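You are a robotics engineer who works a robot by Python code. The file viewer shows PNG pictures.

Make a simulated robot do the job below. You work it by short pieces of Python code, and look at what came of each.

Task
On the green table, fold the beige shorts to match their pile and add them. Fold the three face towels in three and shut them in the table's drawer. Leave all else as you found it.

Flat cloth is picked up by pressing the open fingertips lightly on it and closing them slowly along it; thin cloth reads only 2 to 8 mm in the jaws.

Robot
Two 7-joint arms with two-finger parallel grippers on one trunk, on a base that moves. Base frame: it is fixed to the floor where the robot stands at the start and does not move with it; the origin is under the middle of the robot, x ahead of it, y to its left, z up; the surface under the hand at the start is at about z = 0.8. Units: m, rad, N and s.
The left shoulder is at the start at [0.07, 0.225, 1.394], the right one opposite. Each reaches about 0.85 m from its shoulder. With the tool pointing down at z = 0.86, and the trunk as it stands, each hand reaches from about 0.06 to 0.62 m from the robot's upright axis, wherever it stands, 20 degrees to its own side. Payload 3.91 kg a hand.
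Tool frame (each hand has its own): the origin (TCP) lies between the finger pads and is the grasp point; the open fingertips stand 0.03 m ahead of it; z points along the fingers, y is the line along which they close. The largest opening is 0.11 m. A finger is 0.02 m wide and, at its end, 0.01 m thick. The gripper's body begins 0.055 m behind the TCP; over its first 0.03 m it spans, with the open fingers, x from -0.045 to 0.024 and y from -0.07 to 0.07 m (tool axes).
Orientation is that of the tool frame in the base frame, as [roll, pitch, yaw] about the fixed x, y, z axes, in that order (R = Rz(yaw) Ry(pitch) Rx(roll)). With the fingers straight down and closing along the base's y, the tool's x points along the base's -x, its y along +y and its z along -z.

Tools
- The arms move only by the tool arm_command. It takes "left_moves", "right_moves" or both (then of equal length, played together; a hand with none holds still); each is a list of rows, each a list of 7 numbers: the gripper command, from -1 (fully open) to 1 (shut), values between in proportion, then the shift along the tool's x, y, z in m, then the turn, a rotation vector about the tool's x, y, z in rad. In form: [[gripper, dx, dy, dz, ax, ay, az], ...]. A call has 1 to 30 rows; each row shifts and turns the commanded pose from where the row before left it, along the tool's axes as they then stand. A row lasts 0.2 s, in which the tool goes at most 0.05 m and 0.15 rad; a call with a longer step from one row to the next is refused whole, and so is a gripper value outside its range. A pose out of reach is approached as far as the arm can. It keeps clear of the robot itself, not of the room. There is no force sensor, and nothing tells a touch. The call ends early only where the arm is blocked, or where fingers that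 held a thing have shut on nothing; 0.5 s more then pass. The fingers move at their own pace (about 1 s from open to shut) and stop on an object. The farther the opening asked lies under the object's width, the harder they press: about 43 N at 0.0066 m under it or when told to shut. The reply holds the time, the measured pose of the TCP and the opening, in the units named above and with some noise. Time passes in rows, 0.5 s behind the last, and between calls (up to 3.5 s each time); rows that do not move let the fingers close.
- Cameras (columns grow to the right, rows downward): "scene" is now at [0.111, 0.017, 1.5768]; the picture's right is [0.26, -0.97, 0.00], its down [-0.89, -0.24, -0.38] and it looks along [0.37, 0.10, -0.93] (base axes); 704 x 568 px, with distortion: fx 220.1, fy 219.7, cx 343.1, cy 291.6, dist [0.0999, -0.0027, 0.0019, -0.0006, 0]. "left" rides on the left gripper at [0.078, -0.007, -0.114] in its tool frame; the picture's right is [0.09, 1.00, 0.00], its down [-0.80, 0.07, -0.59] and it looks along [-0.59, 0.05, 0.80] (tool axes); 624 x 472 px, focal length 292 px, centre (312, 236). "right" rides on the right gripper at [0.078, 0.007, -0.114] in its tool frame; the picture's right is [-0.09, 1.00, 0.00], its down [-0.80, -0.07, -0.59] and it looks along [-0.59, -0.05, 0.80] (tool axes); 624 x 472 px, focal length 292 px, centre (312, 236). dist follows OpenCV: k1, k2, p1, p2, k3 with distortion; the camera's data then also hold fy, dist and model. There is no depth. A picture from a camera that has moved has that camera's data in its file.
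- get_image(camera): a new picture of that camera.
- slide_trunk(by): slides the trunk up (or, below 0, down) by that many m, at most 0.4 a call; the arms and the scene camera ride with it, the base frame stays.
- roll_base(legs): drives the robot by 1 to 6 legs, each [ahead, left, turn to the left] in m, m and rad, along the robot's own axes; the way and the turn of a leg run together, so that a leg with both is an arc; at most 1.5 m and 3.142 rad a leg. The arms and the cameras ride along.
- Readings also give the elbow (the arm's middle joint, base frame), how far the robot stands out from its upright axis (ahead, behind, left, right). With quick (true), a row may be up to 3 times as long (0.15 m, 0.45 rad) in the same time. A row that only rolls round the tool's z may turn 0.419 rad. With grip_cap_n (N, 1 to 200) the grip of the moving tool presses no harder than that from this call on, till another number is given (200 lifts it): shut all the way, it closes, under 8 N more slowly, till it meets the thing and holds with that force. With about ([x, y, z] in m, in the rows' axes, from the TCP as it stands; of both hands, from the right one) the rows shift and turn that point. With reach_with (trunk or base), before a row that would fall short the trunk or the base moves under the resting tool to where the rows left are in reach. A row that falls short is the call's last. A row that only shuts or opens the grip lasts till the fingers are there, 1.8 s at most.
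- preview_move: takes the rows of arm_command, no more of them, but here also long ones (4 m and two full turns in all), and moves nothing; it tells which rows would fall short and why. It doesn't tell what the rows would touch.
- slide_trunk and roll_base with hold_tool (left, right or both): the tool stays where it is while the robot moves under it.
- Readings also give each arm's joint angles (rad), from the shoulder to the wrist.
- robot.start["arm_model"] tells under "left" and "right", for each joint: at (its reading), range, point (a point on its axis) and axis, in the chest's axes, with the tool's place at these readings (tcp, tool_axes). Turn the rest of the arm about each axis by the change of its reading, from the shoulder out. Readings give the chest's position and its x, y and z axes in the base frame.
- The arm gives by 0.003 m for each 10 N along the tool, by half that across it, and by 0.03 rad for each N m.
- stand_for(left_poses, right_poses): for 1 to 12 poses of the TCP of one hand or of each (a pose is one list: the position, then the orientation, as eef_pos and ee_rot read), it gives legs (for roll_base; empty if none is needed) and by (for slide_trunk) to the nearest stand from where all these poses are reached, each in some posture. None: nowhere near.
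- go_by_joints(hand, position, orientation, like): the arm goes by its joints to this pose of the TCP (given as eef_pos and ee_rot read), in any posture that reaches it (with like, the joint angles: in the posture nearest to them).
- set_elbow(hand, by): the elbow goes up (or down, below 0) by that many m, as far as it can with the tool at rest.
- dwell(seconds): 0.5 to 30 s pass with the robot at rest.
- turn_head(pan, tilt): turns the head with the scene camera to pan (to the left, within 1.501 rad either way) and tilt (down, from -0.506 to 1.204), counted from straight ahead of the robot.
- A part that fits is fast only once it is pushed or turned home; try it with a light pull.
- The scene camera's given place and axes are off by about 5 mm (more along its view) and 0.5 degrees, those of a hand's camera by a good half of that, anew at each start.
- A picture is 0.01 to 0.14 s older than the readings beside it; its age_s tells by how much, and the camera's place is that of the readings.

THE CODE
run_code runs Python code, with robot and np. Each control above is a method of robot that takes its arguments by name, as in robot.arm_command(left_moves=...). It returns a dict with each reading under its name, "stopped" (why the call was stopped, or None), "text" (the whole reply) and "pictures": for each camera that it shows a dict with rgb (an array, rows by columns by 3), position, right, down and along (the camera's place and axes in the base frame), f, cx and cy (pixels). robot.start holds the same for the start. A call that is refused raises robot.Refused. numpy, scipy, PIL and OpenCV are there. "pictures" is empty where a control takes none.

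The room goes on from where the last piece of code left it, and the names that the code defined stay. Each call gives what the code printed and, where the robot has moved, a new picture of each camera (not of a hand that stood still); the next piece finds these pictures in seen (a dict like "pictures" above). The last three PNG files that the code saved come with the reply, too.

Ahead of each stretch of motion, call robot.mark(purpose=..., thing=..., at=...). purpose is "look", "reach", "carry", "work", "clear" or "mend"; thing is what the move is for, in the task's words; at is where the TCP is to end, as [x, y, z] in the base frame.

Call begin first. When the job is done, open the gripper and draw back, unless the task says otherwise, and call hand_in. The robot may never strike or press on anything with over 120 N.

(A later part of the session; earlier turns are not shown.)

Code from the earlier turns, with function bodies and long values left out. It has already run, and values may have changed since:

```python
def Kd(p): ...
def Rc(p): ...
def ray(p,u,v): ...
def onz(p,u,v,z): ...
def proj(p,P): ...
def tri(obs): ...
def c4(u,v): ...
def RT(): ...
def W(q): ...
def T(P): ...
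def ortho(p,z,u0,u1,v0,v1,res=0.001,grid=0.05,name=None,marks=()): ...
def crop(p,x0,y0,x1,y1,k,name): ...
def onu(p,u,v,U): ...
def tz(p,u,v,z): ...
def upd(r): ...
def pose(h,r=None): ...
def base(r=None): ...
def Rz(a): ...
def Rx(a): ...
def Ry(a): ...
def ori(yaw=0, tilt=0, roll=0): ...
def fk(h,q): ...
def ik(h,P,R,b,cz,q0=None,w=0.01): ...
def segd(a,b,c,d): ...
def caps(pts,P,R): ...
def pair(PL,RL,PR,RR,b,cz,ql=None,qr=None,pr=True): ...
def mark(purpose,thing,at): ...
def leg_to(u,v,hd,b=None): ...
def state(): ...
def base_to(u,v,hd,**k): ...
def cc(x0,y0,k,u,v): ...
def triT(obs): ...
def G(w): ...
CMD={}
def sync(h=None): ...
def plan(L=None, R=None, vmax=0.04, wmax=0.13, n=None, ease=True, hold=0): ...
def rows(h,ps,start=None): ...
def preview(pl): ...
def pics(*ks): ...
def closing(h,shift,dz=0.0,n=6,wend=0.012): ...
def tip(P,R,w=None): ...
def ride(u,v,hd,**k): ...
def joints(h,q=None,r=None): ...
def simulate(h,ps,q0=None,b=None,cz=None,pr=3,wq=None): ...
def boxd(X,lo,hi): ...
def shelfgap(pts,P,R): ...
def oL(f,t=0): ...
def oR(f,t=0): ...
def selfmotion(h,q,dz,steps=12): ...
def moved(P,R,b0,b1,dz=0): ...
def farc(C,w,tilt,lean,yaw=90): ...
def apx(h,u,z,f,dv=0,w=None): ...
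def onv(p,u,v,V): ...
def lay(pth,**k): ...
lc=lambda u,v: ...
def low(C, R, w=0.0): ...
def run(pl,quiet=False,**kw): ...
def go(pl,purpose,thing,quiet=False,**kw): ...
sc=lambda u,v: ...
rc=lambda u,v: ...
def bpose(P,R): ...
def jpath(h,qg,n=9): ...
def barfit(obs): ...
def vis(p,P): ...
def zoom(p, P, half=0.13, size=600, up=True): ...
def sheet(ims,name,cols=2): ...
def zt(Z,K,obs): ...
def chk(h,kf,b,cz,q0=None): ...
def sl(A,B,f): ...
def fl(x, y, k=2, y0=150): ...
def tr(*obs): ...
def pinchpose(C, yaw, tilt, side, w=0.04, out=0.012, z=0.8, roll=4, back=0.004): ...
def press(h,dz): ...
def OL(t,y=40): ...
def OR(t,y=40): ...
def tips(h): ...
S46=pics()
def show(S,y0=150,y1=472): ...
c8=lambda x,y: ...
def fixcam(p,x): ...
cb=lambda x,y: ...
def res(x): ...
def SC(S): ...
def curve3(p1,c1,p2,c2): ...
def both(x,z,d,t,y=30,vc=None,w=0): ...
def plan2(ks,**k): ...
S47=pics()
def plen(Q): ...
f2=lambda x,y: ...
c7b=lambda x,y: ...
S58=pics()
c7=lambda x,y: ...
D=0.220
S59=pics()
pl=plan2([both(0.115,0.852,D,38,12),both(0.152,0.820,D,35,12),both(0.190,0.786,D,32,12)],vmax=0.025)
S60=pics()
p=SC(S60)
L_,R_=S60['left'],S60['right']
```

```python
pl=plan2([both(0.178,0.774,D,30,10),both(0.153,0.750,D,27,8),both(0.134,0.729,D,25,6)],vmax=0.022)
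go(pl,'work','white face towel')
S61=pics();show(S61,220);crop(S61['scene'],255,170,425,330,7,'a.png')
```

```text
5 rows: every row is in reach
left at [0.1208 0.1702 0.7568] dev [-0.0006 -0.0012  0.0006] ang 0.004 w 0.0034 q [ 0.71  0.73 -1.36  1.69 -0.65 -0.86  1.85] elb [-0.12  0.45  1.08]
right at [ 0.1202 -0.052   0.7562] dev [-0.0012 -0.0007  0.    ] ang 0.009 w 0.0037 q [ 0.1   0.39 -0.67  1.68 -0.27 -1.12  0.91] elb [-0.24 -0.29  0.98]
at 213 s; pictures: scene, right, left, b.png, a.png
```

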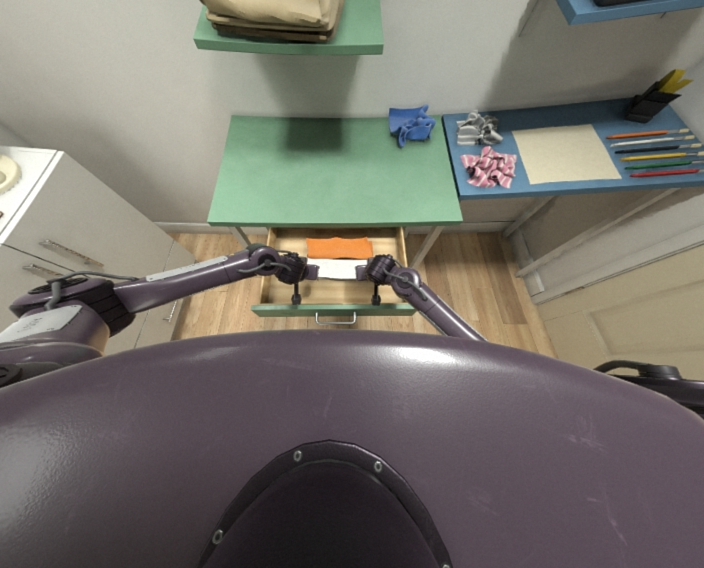

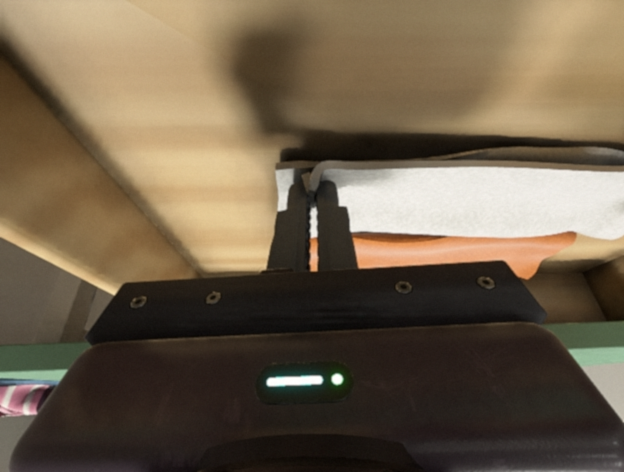

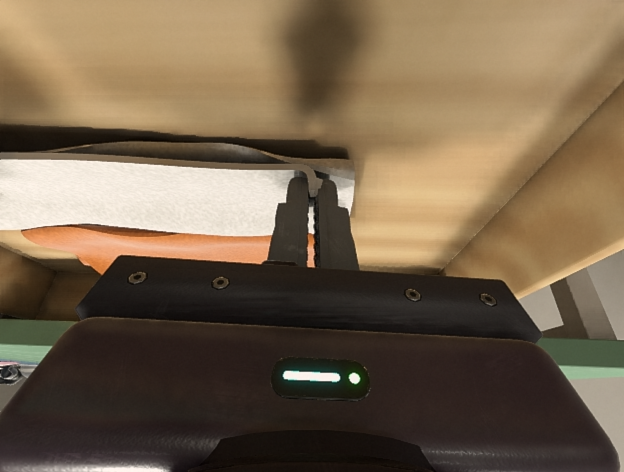

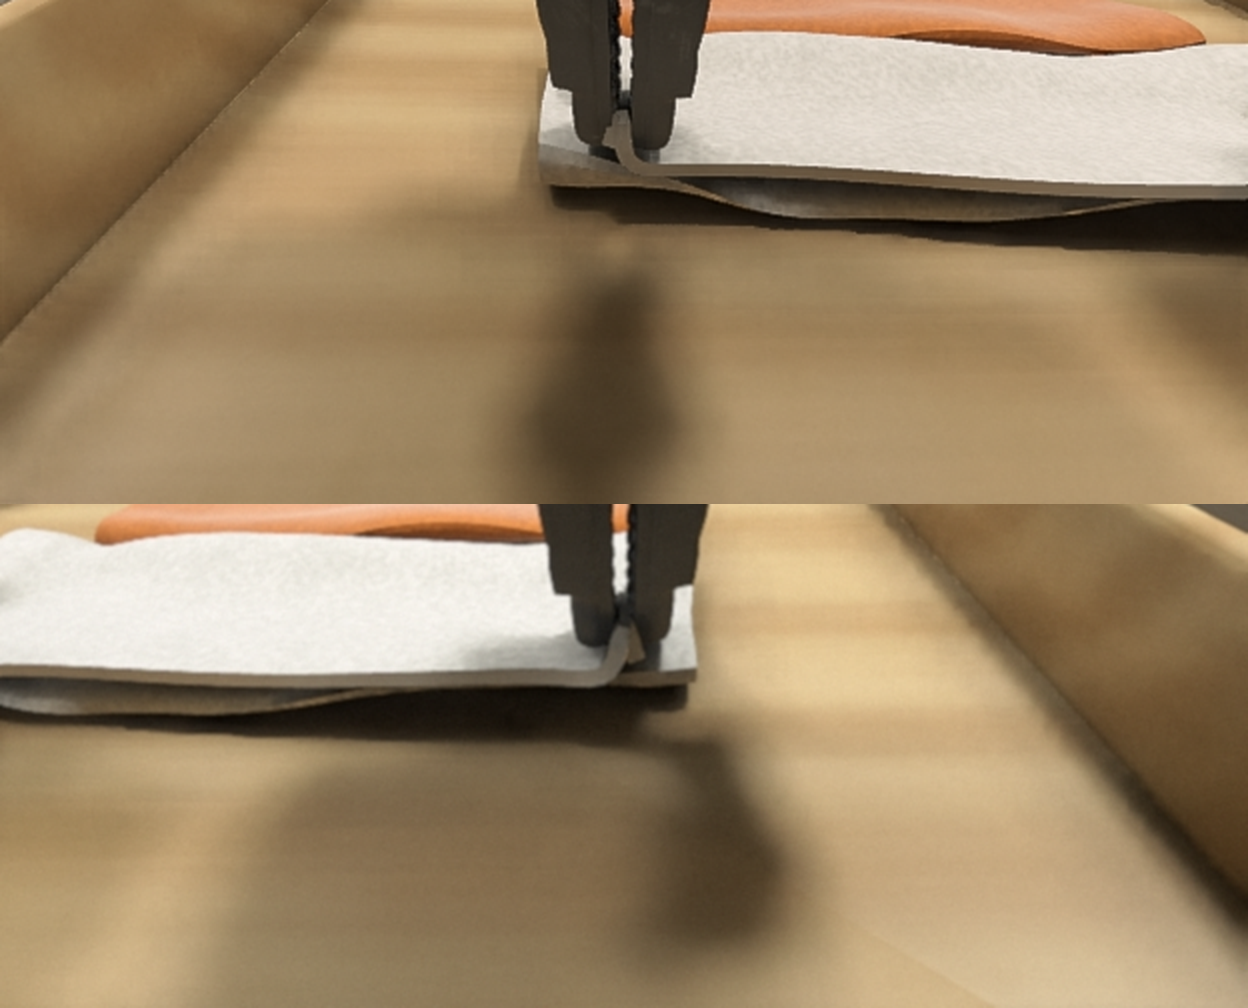

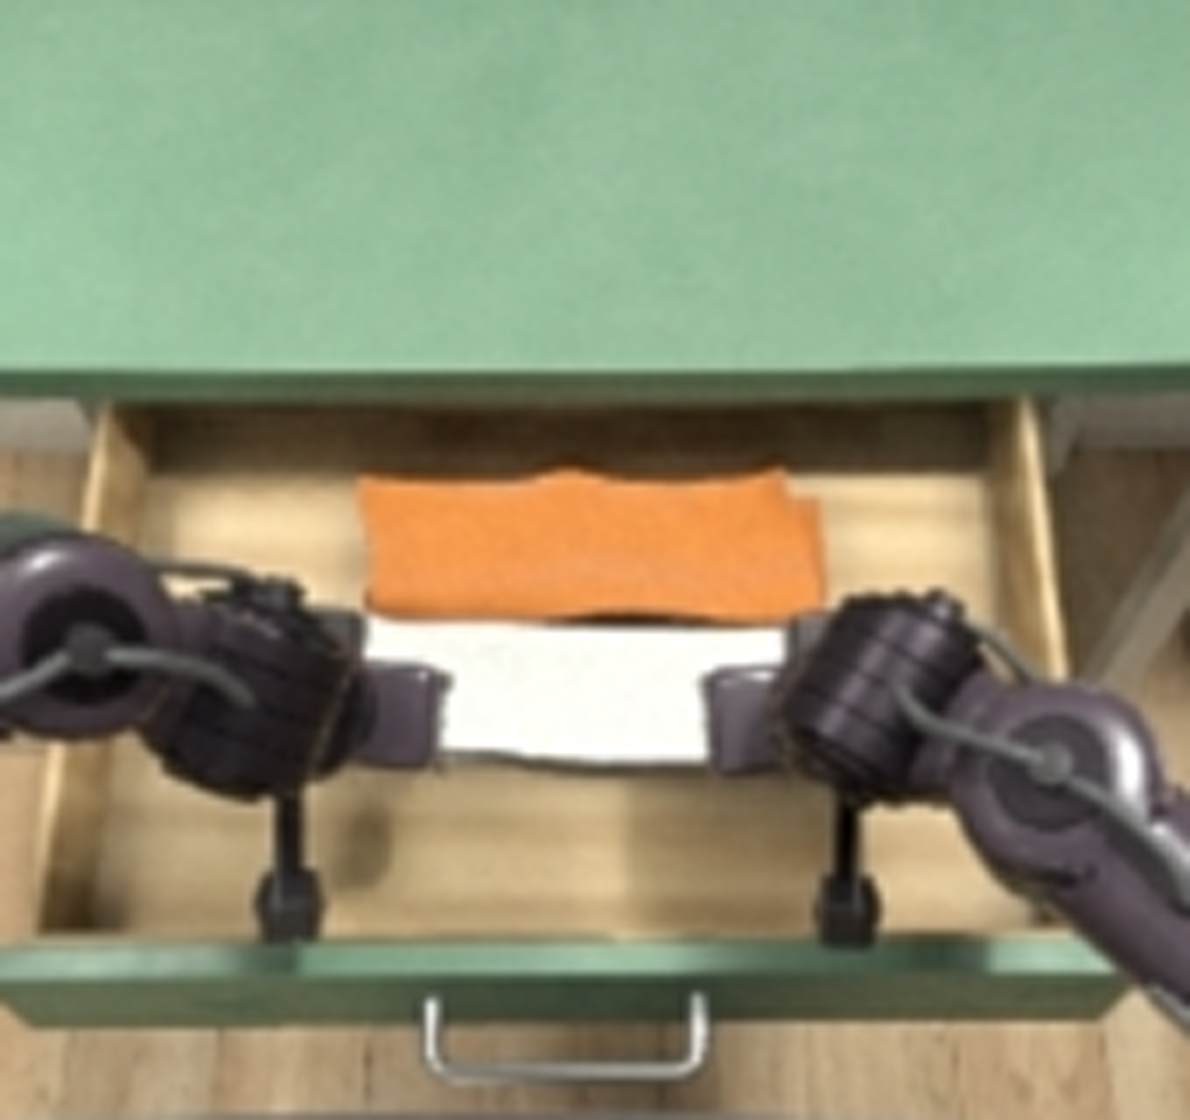

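```python
pre=[both(0.134,0.729,D+0.012,25,6,w=0.02),both(0.134,0.730,D+0.028,25,6,w=0.034),both(0.134,0.733,D+0.034,25,6,w=0.038)]
save={h:list(CMD[h]) for h in CMD}
CMD['left'],CMD['right']=list(pre[-1][0]),list(pre[-1][1])
pl=plan2([both(0.13,0.78,D+0.04,28,6,w=0.04),both(0.19,0.91,D+0.04,42,6,w=0.04)],vmax=0.045)
CMD.update(save)
pl={'left':[a for a,b in pre]+pl['left'],'right':[b for a,b in pre]+pl['right']}
go(pl,'clear','white face towel')
S62=pics();show(S62,220);crop(S62['scene'],255,170,425,330,7,'a.png')
```

```text
9 rows: every row is in reach
left at [0.1711 0.1923 0.9317] dev [ 0.0011  0.0002 -0.0006] ang 0.002 w 0.039 q [ 0.86  0.94 -1.18  2.04 -0.82 -0.94  1.98] elb [-0.13  0.5   1.13]
right at [ 0.1712 -0.0731  0.9319] dev [ 0.0011 -0.001  -0.0004] ang 0.003 w 0.0386 q [ 0.13  0.43 -0.47  2.04 -0.36 -1.25  0.89] elb [-0.23 -0.3   0.98]
at 216 s; pictures: scene, right, left, b.png, a.png
```

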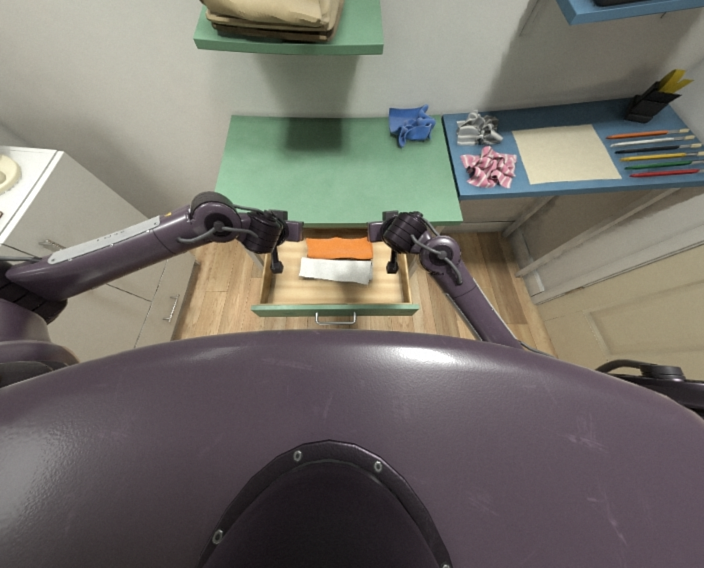

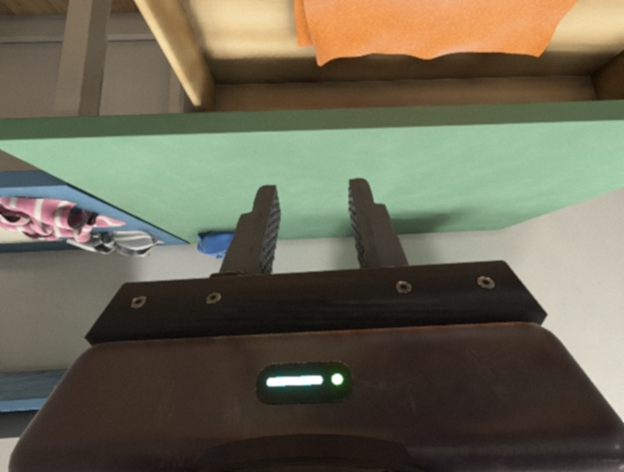

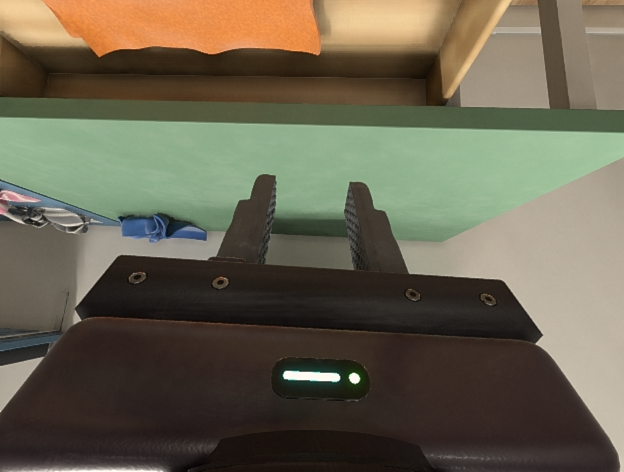

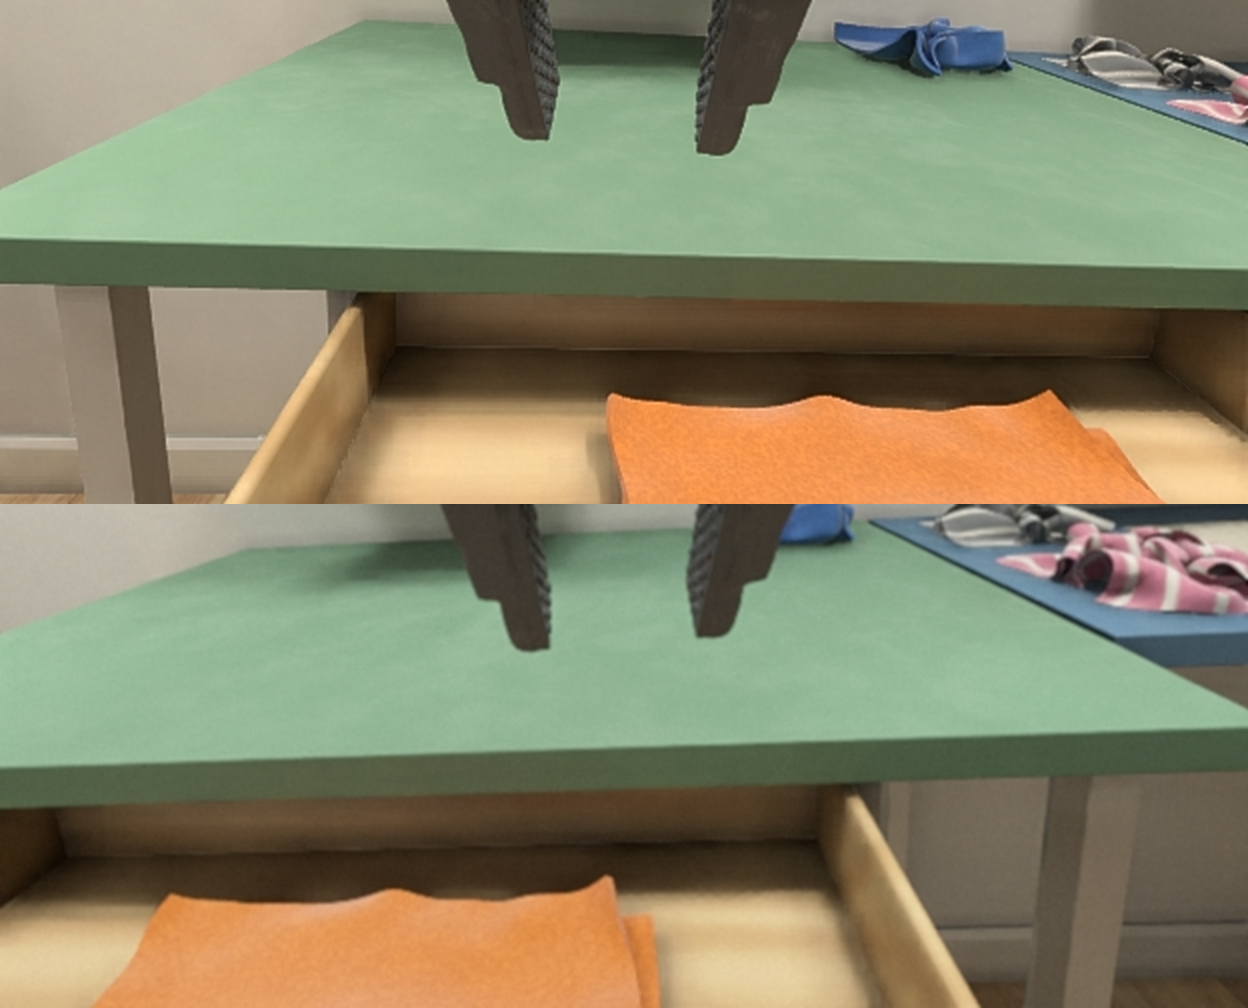

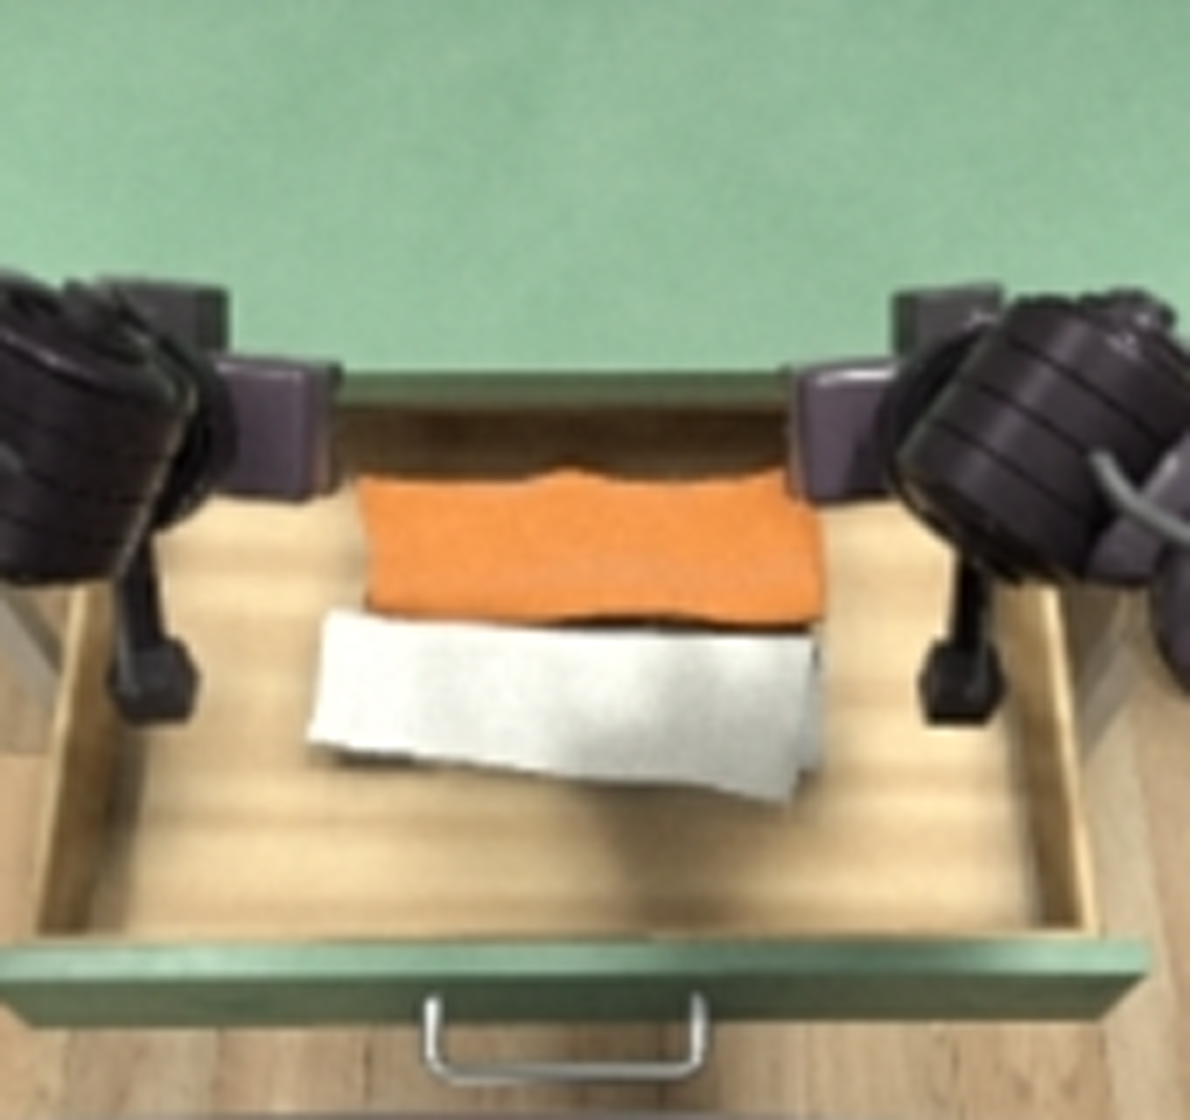

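```python
p=SC(S62)
print('white',[tz(p,*c7(*a),0.72).round(3) for a in [(327,610),(308,740),(500,768),(700,785),(790,803),(815,635),(600,630)]],tz(p,*c7(820,768),0.712).round(3))
print('front inner',[tz(p,*c7(*a),0.766).round(3) for a in [(50,932),(600,935),(1078,930)]], 'front corner',tz(p,*c7(1148,972),0.772).round(3),tz(p,*c7(1148,940),0.772).round(3))
KB=[(7,'left'),(39,'right')]
ims=[zoom(q,[0.76,-0.25,0.82],0.14) for q in (S46['left'],S46['right'],S58['left'],S47['right'])]
sheet([z[0] for z in ims],'a.png')
b=base();l1=leg_to(-0.23,-0.39,4,b);l2=leg_to(0.03,-0.445,15,np.array([-0.23,-0.39,np.radians(4)]));print(l1,l2)
```

```text
white [array([0.205, 0.201, 0.72 ]), array([0.126, 0.205, 0.72 ]), array([0.11 , 0.102, 0.72 ]), array([ 0.1  , -0.003,  0.72 ]), array([ 0.09, -0.05,  0.72]), array([ 0.191, -0.067,  0.72 ]), array([0.194, 0.05 , 0.72 ])] [ 0.114 -0.068  0.712]
front inner [array([0.002, 0.306, 0.766]), array([0.001, 0.048, 0.766]), array([ 0.005, -0.178,  0.766])] front corner [-0.018 -0.206  0.772] [-0.002 -0.208  0.772]
[0.1065314793747127, -0.4388853021403876, 0.06999800957108705] [0.24773693212033188, -0.09730745957084314, 0.19198621771937624]
at 216 s; pictures: a.png
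```

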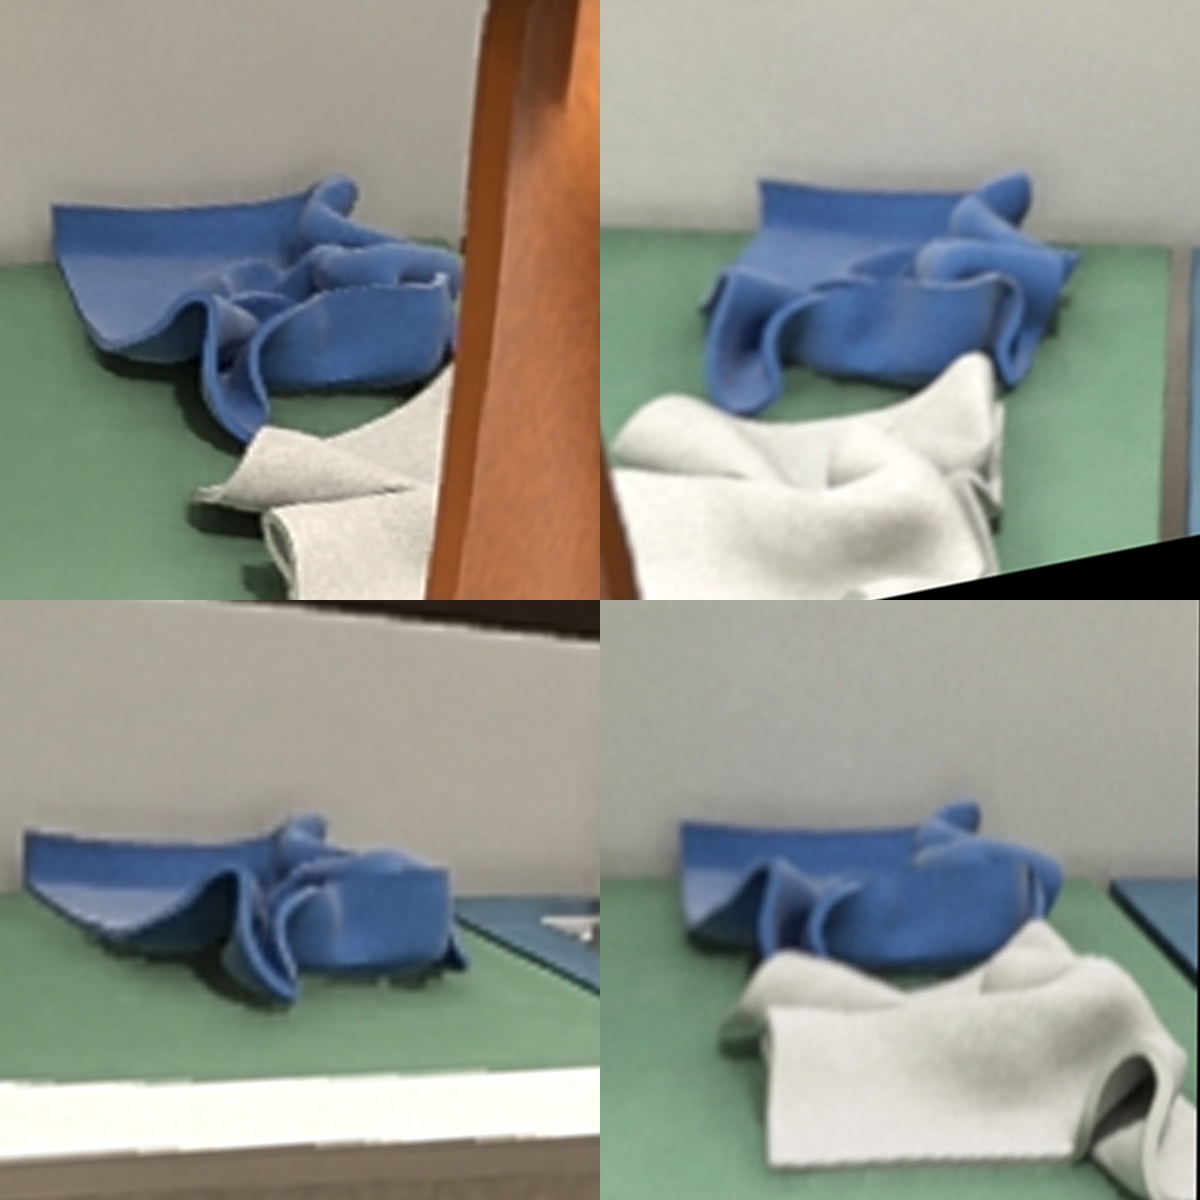

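```python
b=base();l1=leg_to(-0.24,-0.40,4,b);l2=leg_to(0.03,-0.45,14,np.array([-0.24,-0.40,np.radians(4)]))
mark('reach','blue face towel',[0.565,-0.44,0.93])
r=upd(robot.roll_base(legs=[l1,l2]));sync();print(r['stopped'],[l for l in r['text'].split('\n') if 'bump' in l or 'slow' in l]);state()
S63=pics();show(S63,220)
sheet([zoom(S63[k] if k!='scene' else SC(S63),[0.76,-0.25,0.82],0.14)[0] for k in ('left','right','scene')],'a.png')
```

```text
None []
t 221.2 stopped None base [ 0.027 -0.452] 14.2 chest z 1.2533
  left [ 0.4981 -0.1752  0.932 ] zax [ 0.66  0.1  -0.74] yax [-0.15  0.99 -0.  ] w 0.039 q [ 0.86  0.94 -1.18  2.04 -0.82 -0.94  1.98] elb [0.13 0.04 1.13]
  right [ 0.5647 -0.4319  0.9321] zax [ 0.62  0.23 -0.75] yax [-0.35  0.94  0.  ] w 0.0386 q [ 0.13  0.43 -0.47  2.04 -0.36 -1.25  0.89] elb [ 0.24 -0.75  0.98]
at 221 s; pictures: scene, right, left, b.png, a.png
```

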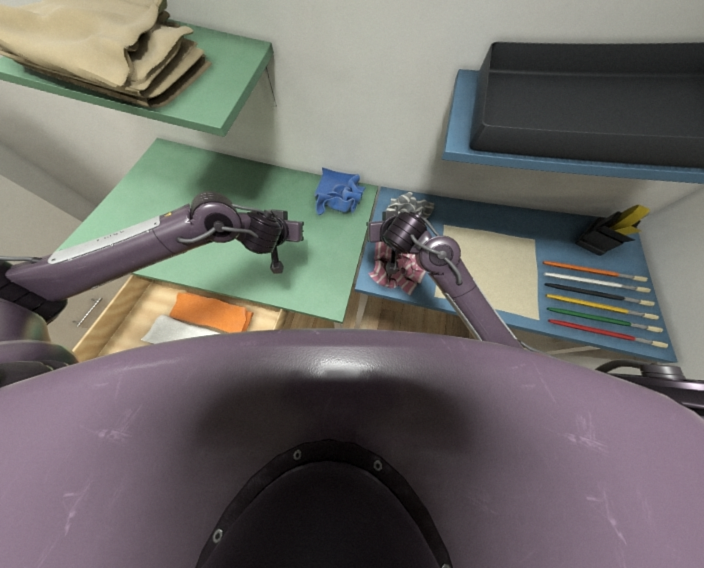

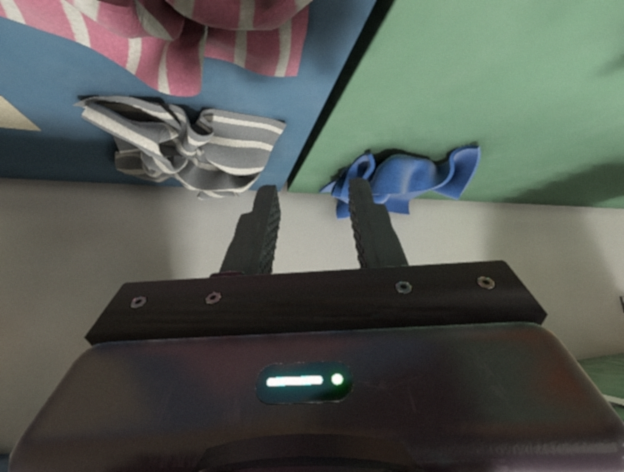

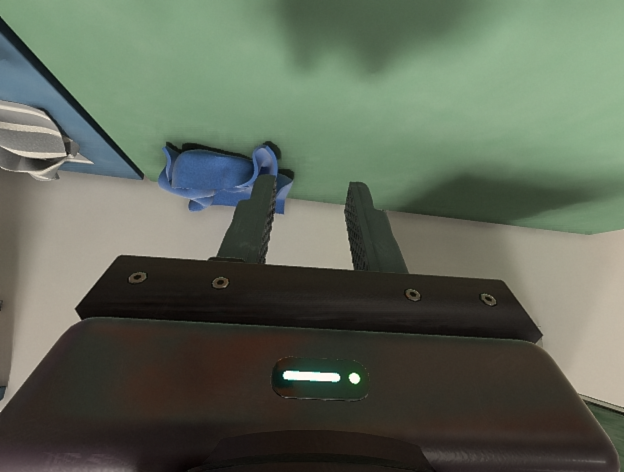

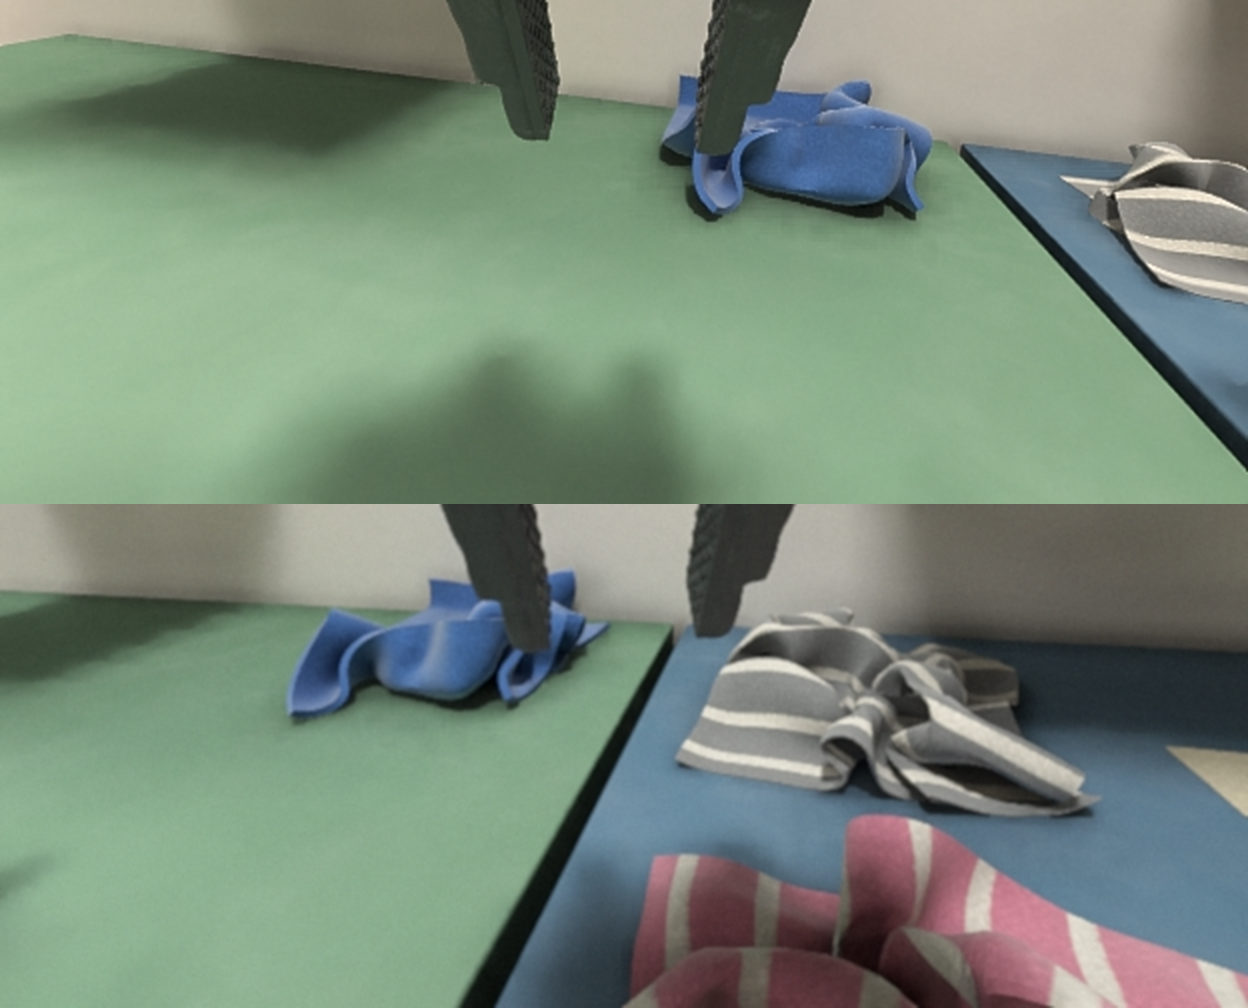

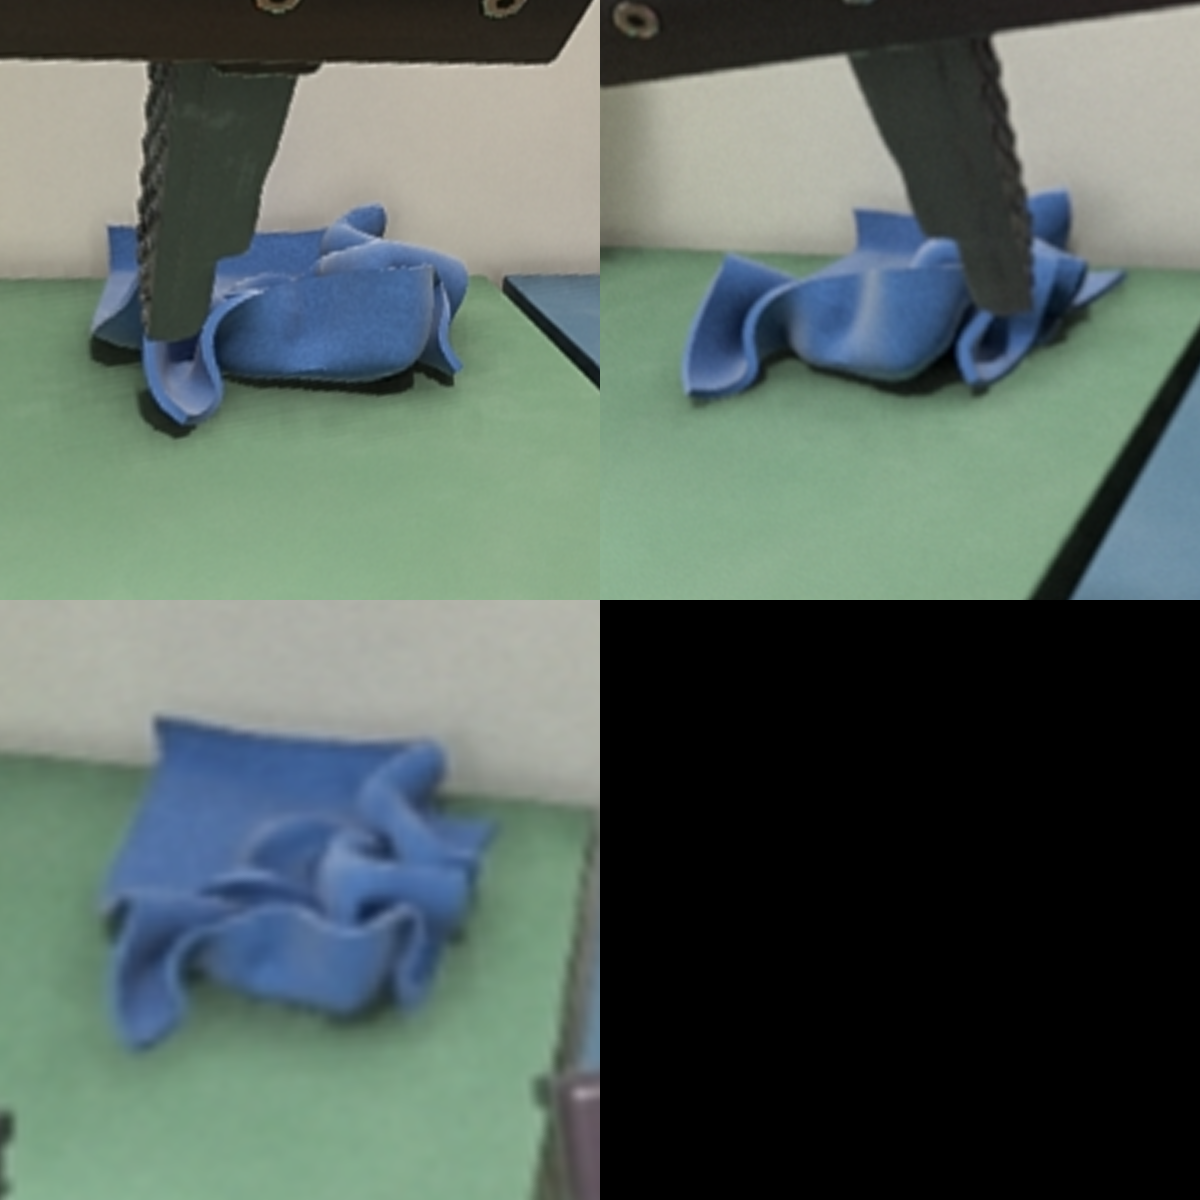

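```python
PB=[S63['left'],S63['right'],SC(S63)];ZB=[zoom(q,[0.76,-0.25,0.82],0.14) for q in PB]
def zb(*obs):
    L=[]
    for (x,y) in obs:
        i=int(x//600)+2*int(y//600);L.append((PB[i],*ZB[i][1](x%600,y%600)))
    return tr(*L)
print('NL',zb((188,422),(688,392),(135,1048)))
print('NL right wall',zb((216,400),(754,368),(180,1022)),zb((205,340),(748,325),(175,970)))
print('NR',zb((458,372),(978,384),(412,1010)))
print('near edge top R',zb((432,268),(405,908)))
print('FL',zb((108,227),(853,210),(155,718)))
print('FR',zb((1125,273),(495,823)))
sheet([ortho(q,0.81,0.64,0.87,-0.36,-0.13,res=0.0004,grid=0.02) for q in (SC(S63),S63['left'],S63['right'],SC(S62))],'a.png')
```

```text
NL (array([ 0.6682, -0.1968,  0.8088]), array([0.0033, 0.0025, 0.002 ]))
NL right wall (array([ 0.693 , -0.2098,  0.8057]), array([0.0033, 0.0063, 0.0032])) (array([ 0.7034, -0.2056,  0.8254]), array([0.0016, 0.0023, 0.0008]))
NR (array([ 0.7122, -0.3127,  0.8059]), array([0.0022, 0.0014, 0.0013]))
near edge top R (array([ 0.7392, -0.3052,  0.8428]), array([0.001, 0.001]))
FL (array([ 0.8687, -0.1515,  0.8273]), array([0.0031, 0.0019, 0.0015]))
FR (array([ 0.8395, -0.3303,  0.8069]), array([0.0004, 0.0004]))
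at 221 s; pictures: a.png
```

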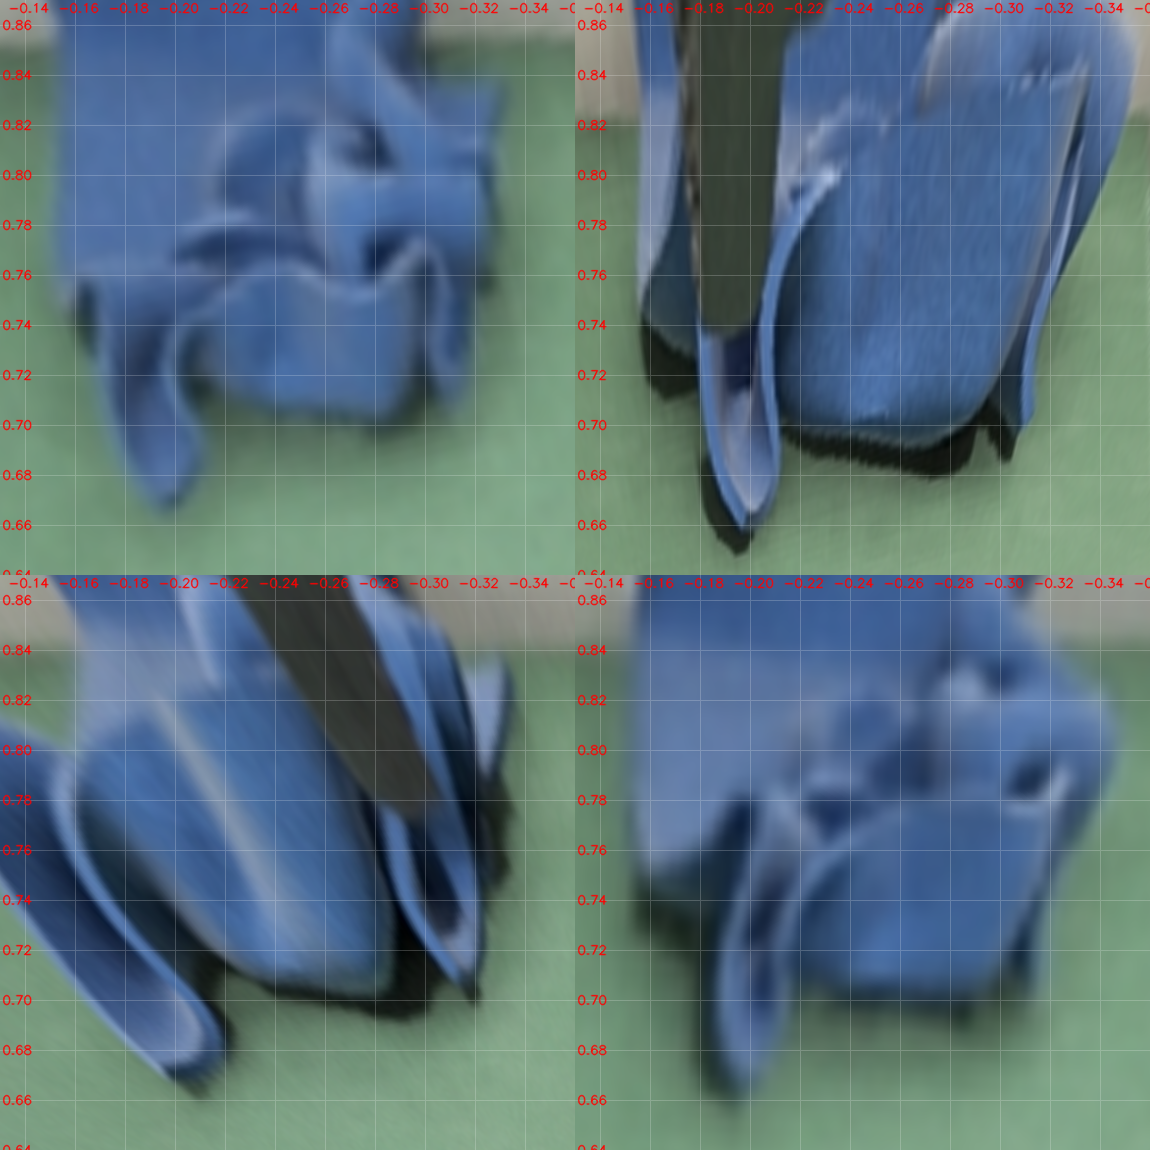

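```python
KL=low([0.683,-0.197,0.801],ori(3,35),0.048)
HR=low([0.675,-0.355,0.865],ori(16,36),0.04)
pl=plan(L=[(KL[0]+[-0.05,0.002,0.04],KL[1],0.048),(KL[0]+[-0.012,0,0.014],KL[1],0.048),KL],R=[(HR[0]+[-0.02,-0.02,0.012],HR[1],0.04),HR,HR],vmax=0.04)
o=simulate('left',pl['left']);o=simulate('right',pl['right'])
go(pl,'reach','blue face towel',hand='left')
S64=pics('left','right');show(S64,220)
```

```text
0 [ 0.52 -0.18  0.93] q [ 0.89  0.85 -1.18  1.93 -0.85 -0.89  1.96] e 0.000 0.00 elb [0.15 0.04 1.13] j5 [ 0.37 -0.14  1.12] j6 [ 0.39 -0.19  1.07] shelf gap 0.136
3 [ 0.61 -0.19  0.88] q [ 0.99  0.55 -1.23  1.41 -0.8  -0.71  1.73] e 0.000 0.00 elb [ 0.22 -0.02  1.11] j5 [ 0.47 -0.15  1.08] j6 [ 0.5  -0.2   1.03] shelf gap 0.075
6 [ 0.67 -0.2   0.83] q [ 1.03  0.33 -1.3   0.99 -0.63 -0.56  1.56] e 0.000 0.00 elb [ 0.26 -0.08  1.11] j5 [ 0.53 -0.17  1.04] j6 [ 0.57 -0.2   0.99] shelf gap 0.074
0 [ 0.58 -0.42  0.93] q [ 0.17  0.36 -0.44  1.95 -0.39 -1.27  0.87] e 0.000 0.00 elb [ 0.24 -0.73  0.98] j5 [ 0.43 -0.53  1.06] j6 [ 0.46 -0.47  1.07] shelf gap 0.328
3 [ 0.64 -0.38  0.91] q [ 0.41  0.22 -0.51  1.6  -0.35 -1.28  0.86] e 0.000 0.00 elb [ 0.29 -0.67  0.99] j5 [ 0.5  -0.48  1.05] j6 [ 0.53 -0.41  1.06] shelf gap 0.288
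6 [ 0.67 -0.36  0.9 ] q [ 0.52  0.18 -0.58  1.42 -0.29 -1.21  0.85] e 0.000 0.00 elb [ 0.32 -0.65  1.  ] j5 [ 0.52 -0.45  1.04] j6 [ 0.56 -0.39  1.05] shelf gap 0.271
7 rows: every row is in reach
left at [ 0.6747 -0.1979  0.8315] dev [ 0.0007 -0.0005  0.0002] ang 0.007 w 0.048 q [ 1.01  0.36 -1.29  1.04 -0.64 -0.59  1.56] elb [ 0.26 -0.07  1.11]
right at [ 0.6661 -0.3578  0.895 ] dev [ 0.0003 -0.0001 -0.0001] ang 0.002 w 0.0386 q [ 0.51  0.18 -0.59  1.45 -0.28 -1.22  0.86] elb [ 0.32 -0.66  1.  ]
at 223 s; pictures: scene, right, left, b.png
```

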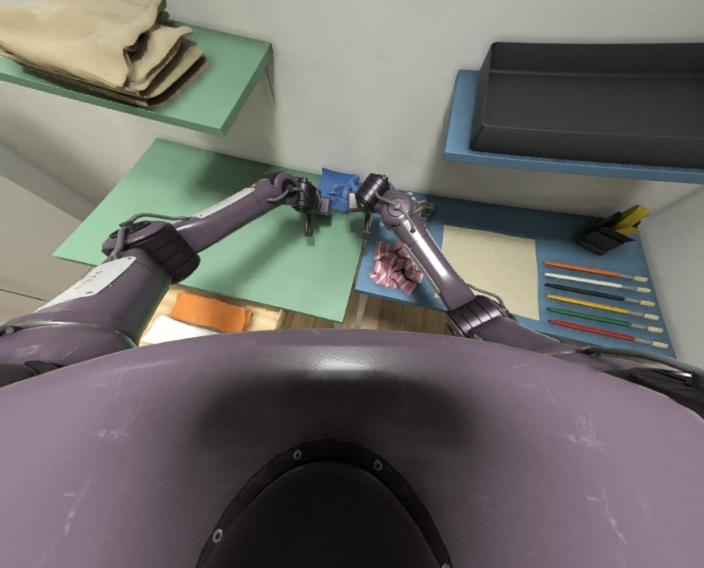

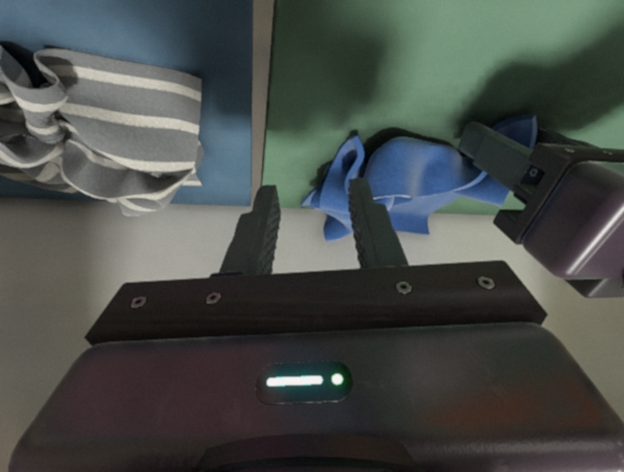

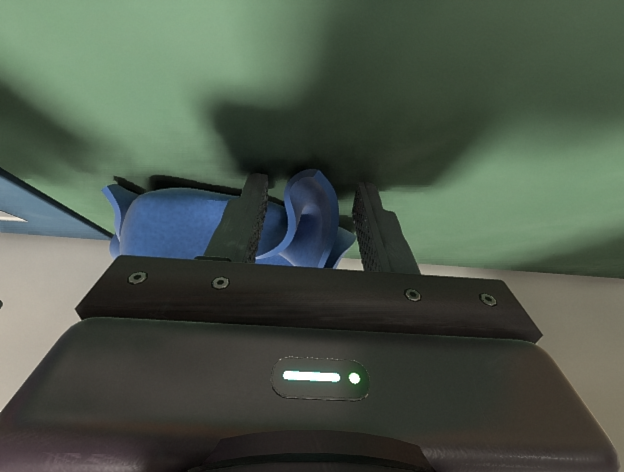

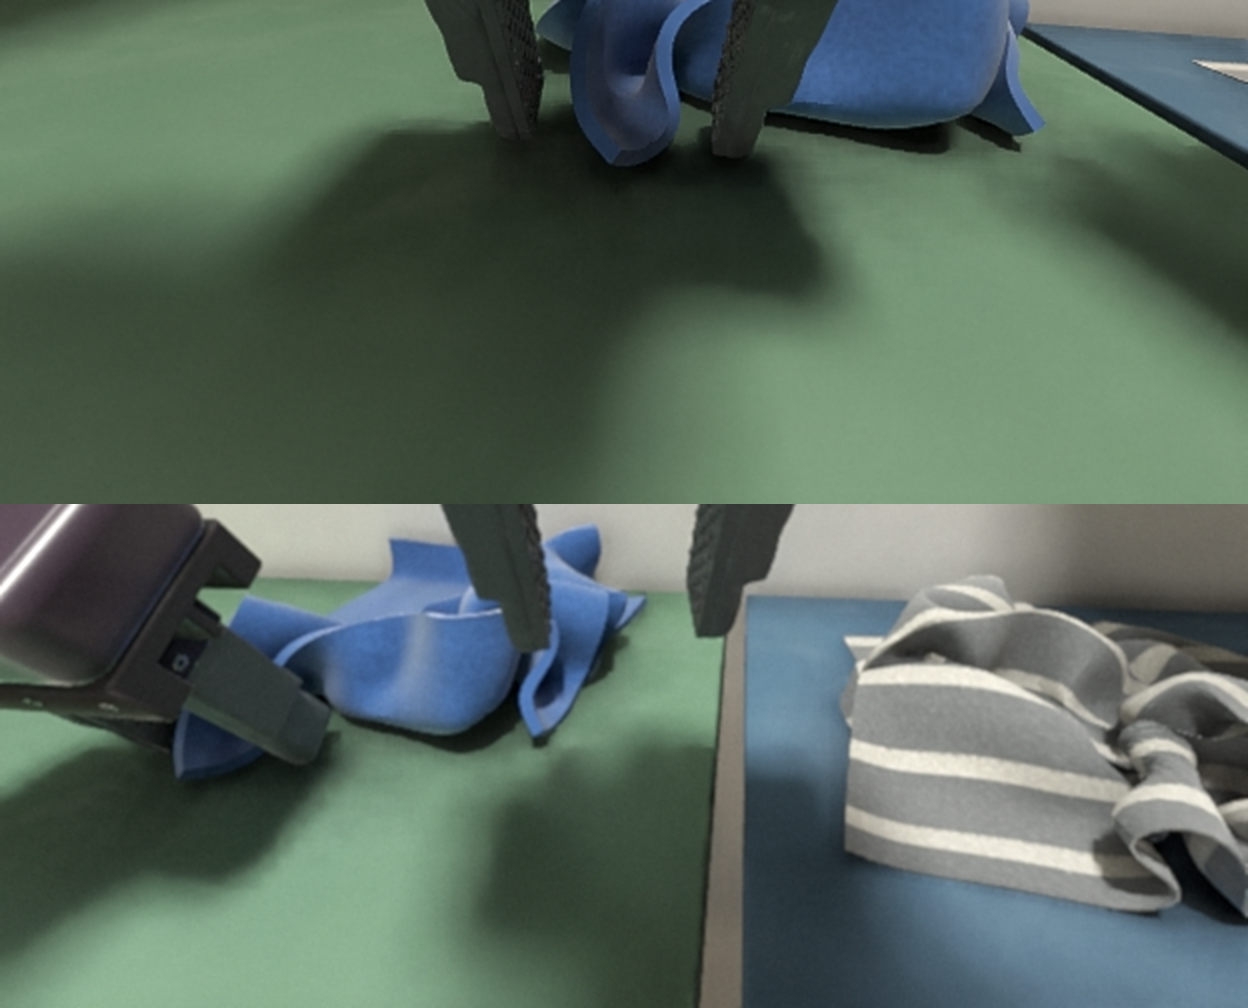

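```python
print(tr((S64['left'],*f2(612,162)),(S64['right'],*f2(180,778))),tr((S64['left'],*f2(1038,128)),(S64['right'],*f2(535,736))))
P,R,w=CMD['left'];P2=P+[-0.003,0,-0.001]
r=run({'left':[(P2,R,0.03),(P2,R,0.018),(P2,R,0.0),(P2,R,0.0)]})
S65=pics('left','right');show(S65,220)
```

```text
(array([ 0.669 , -0.1966,  0.8066]), array([0.0016, 0.0016])) (array([ 0.7078, -0.3123,  0.8079]), array([0.001, 0.001]))
left at [ 0.672  -0.1969  0.83  ] dev [ 0.001   0.0005 -0.0003] ang 0.006 w 0.0045 q [ 1.01  0.36 -1.29  1.05 -0.64 -0.59  1.56] elb [ 0.26 -0.07  1.11]
at 224 s; pictures: scene, left, b.png
```

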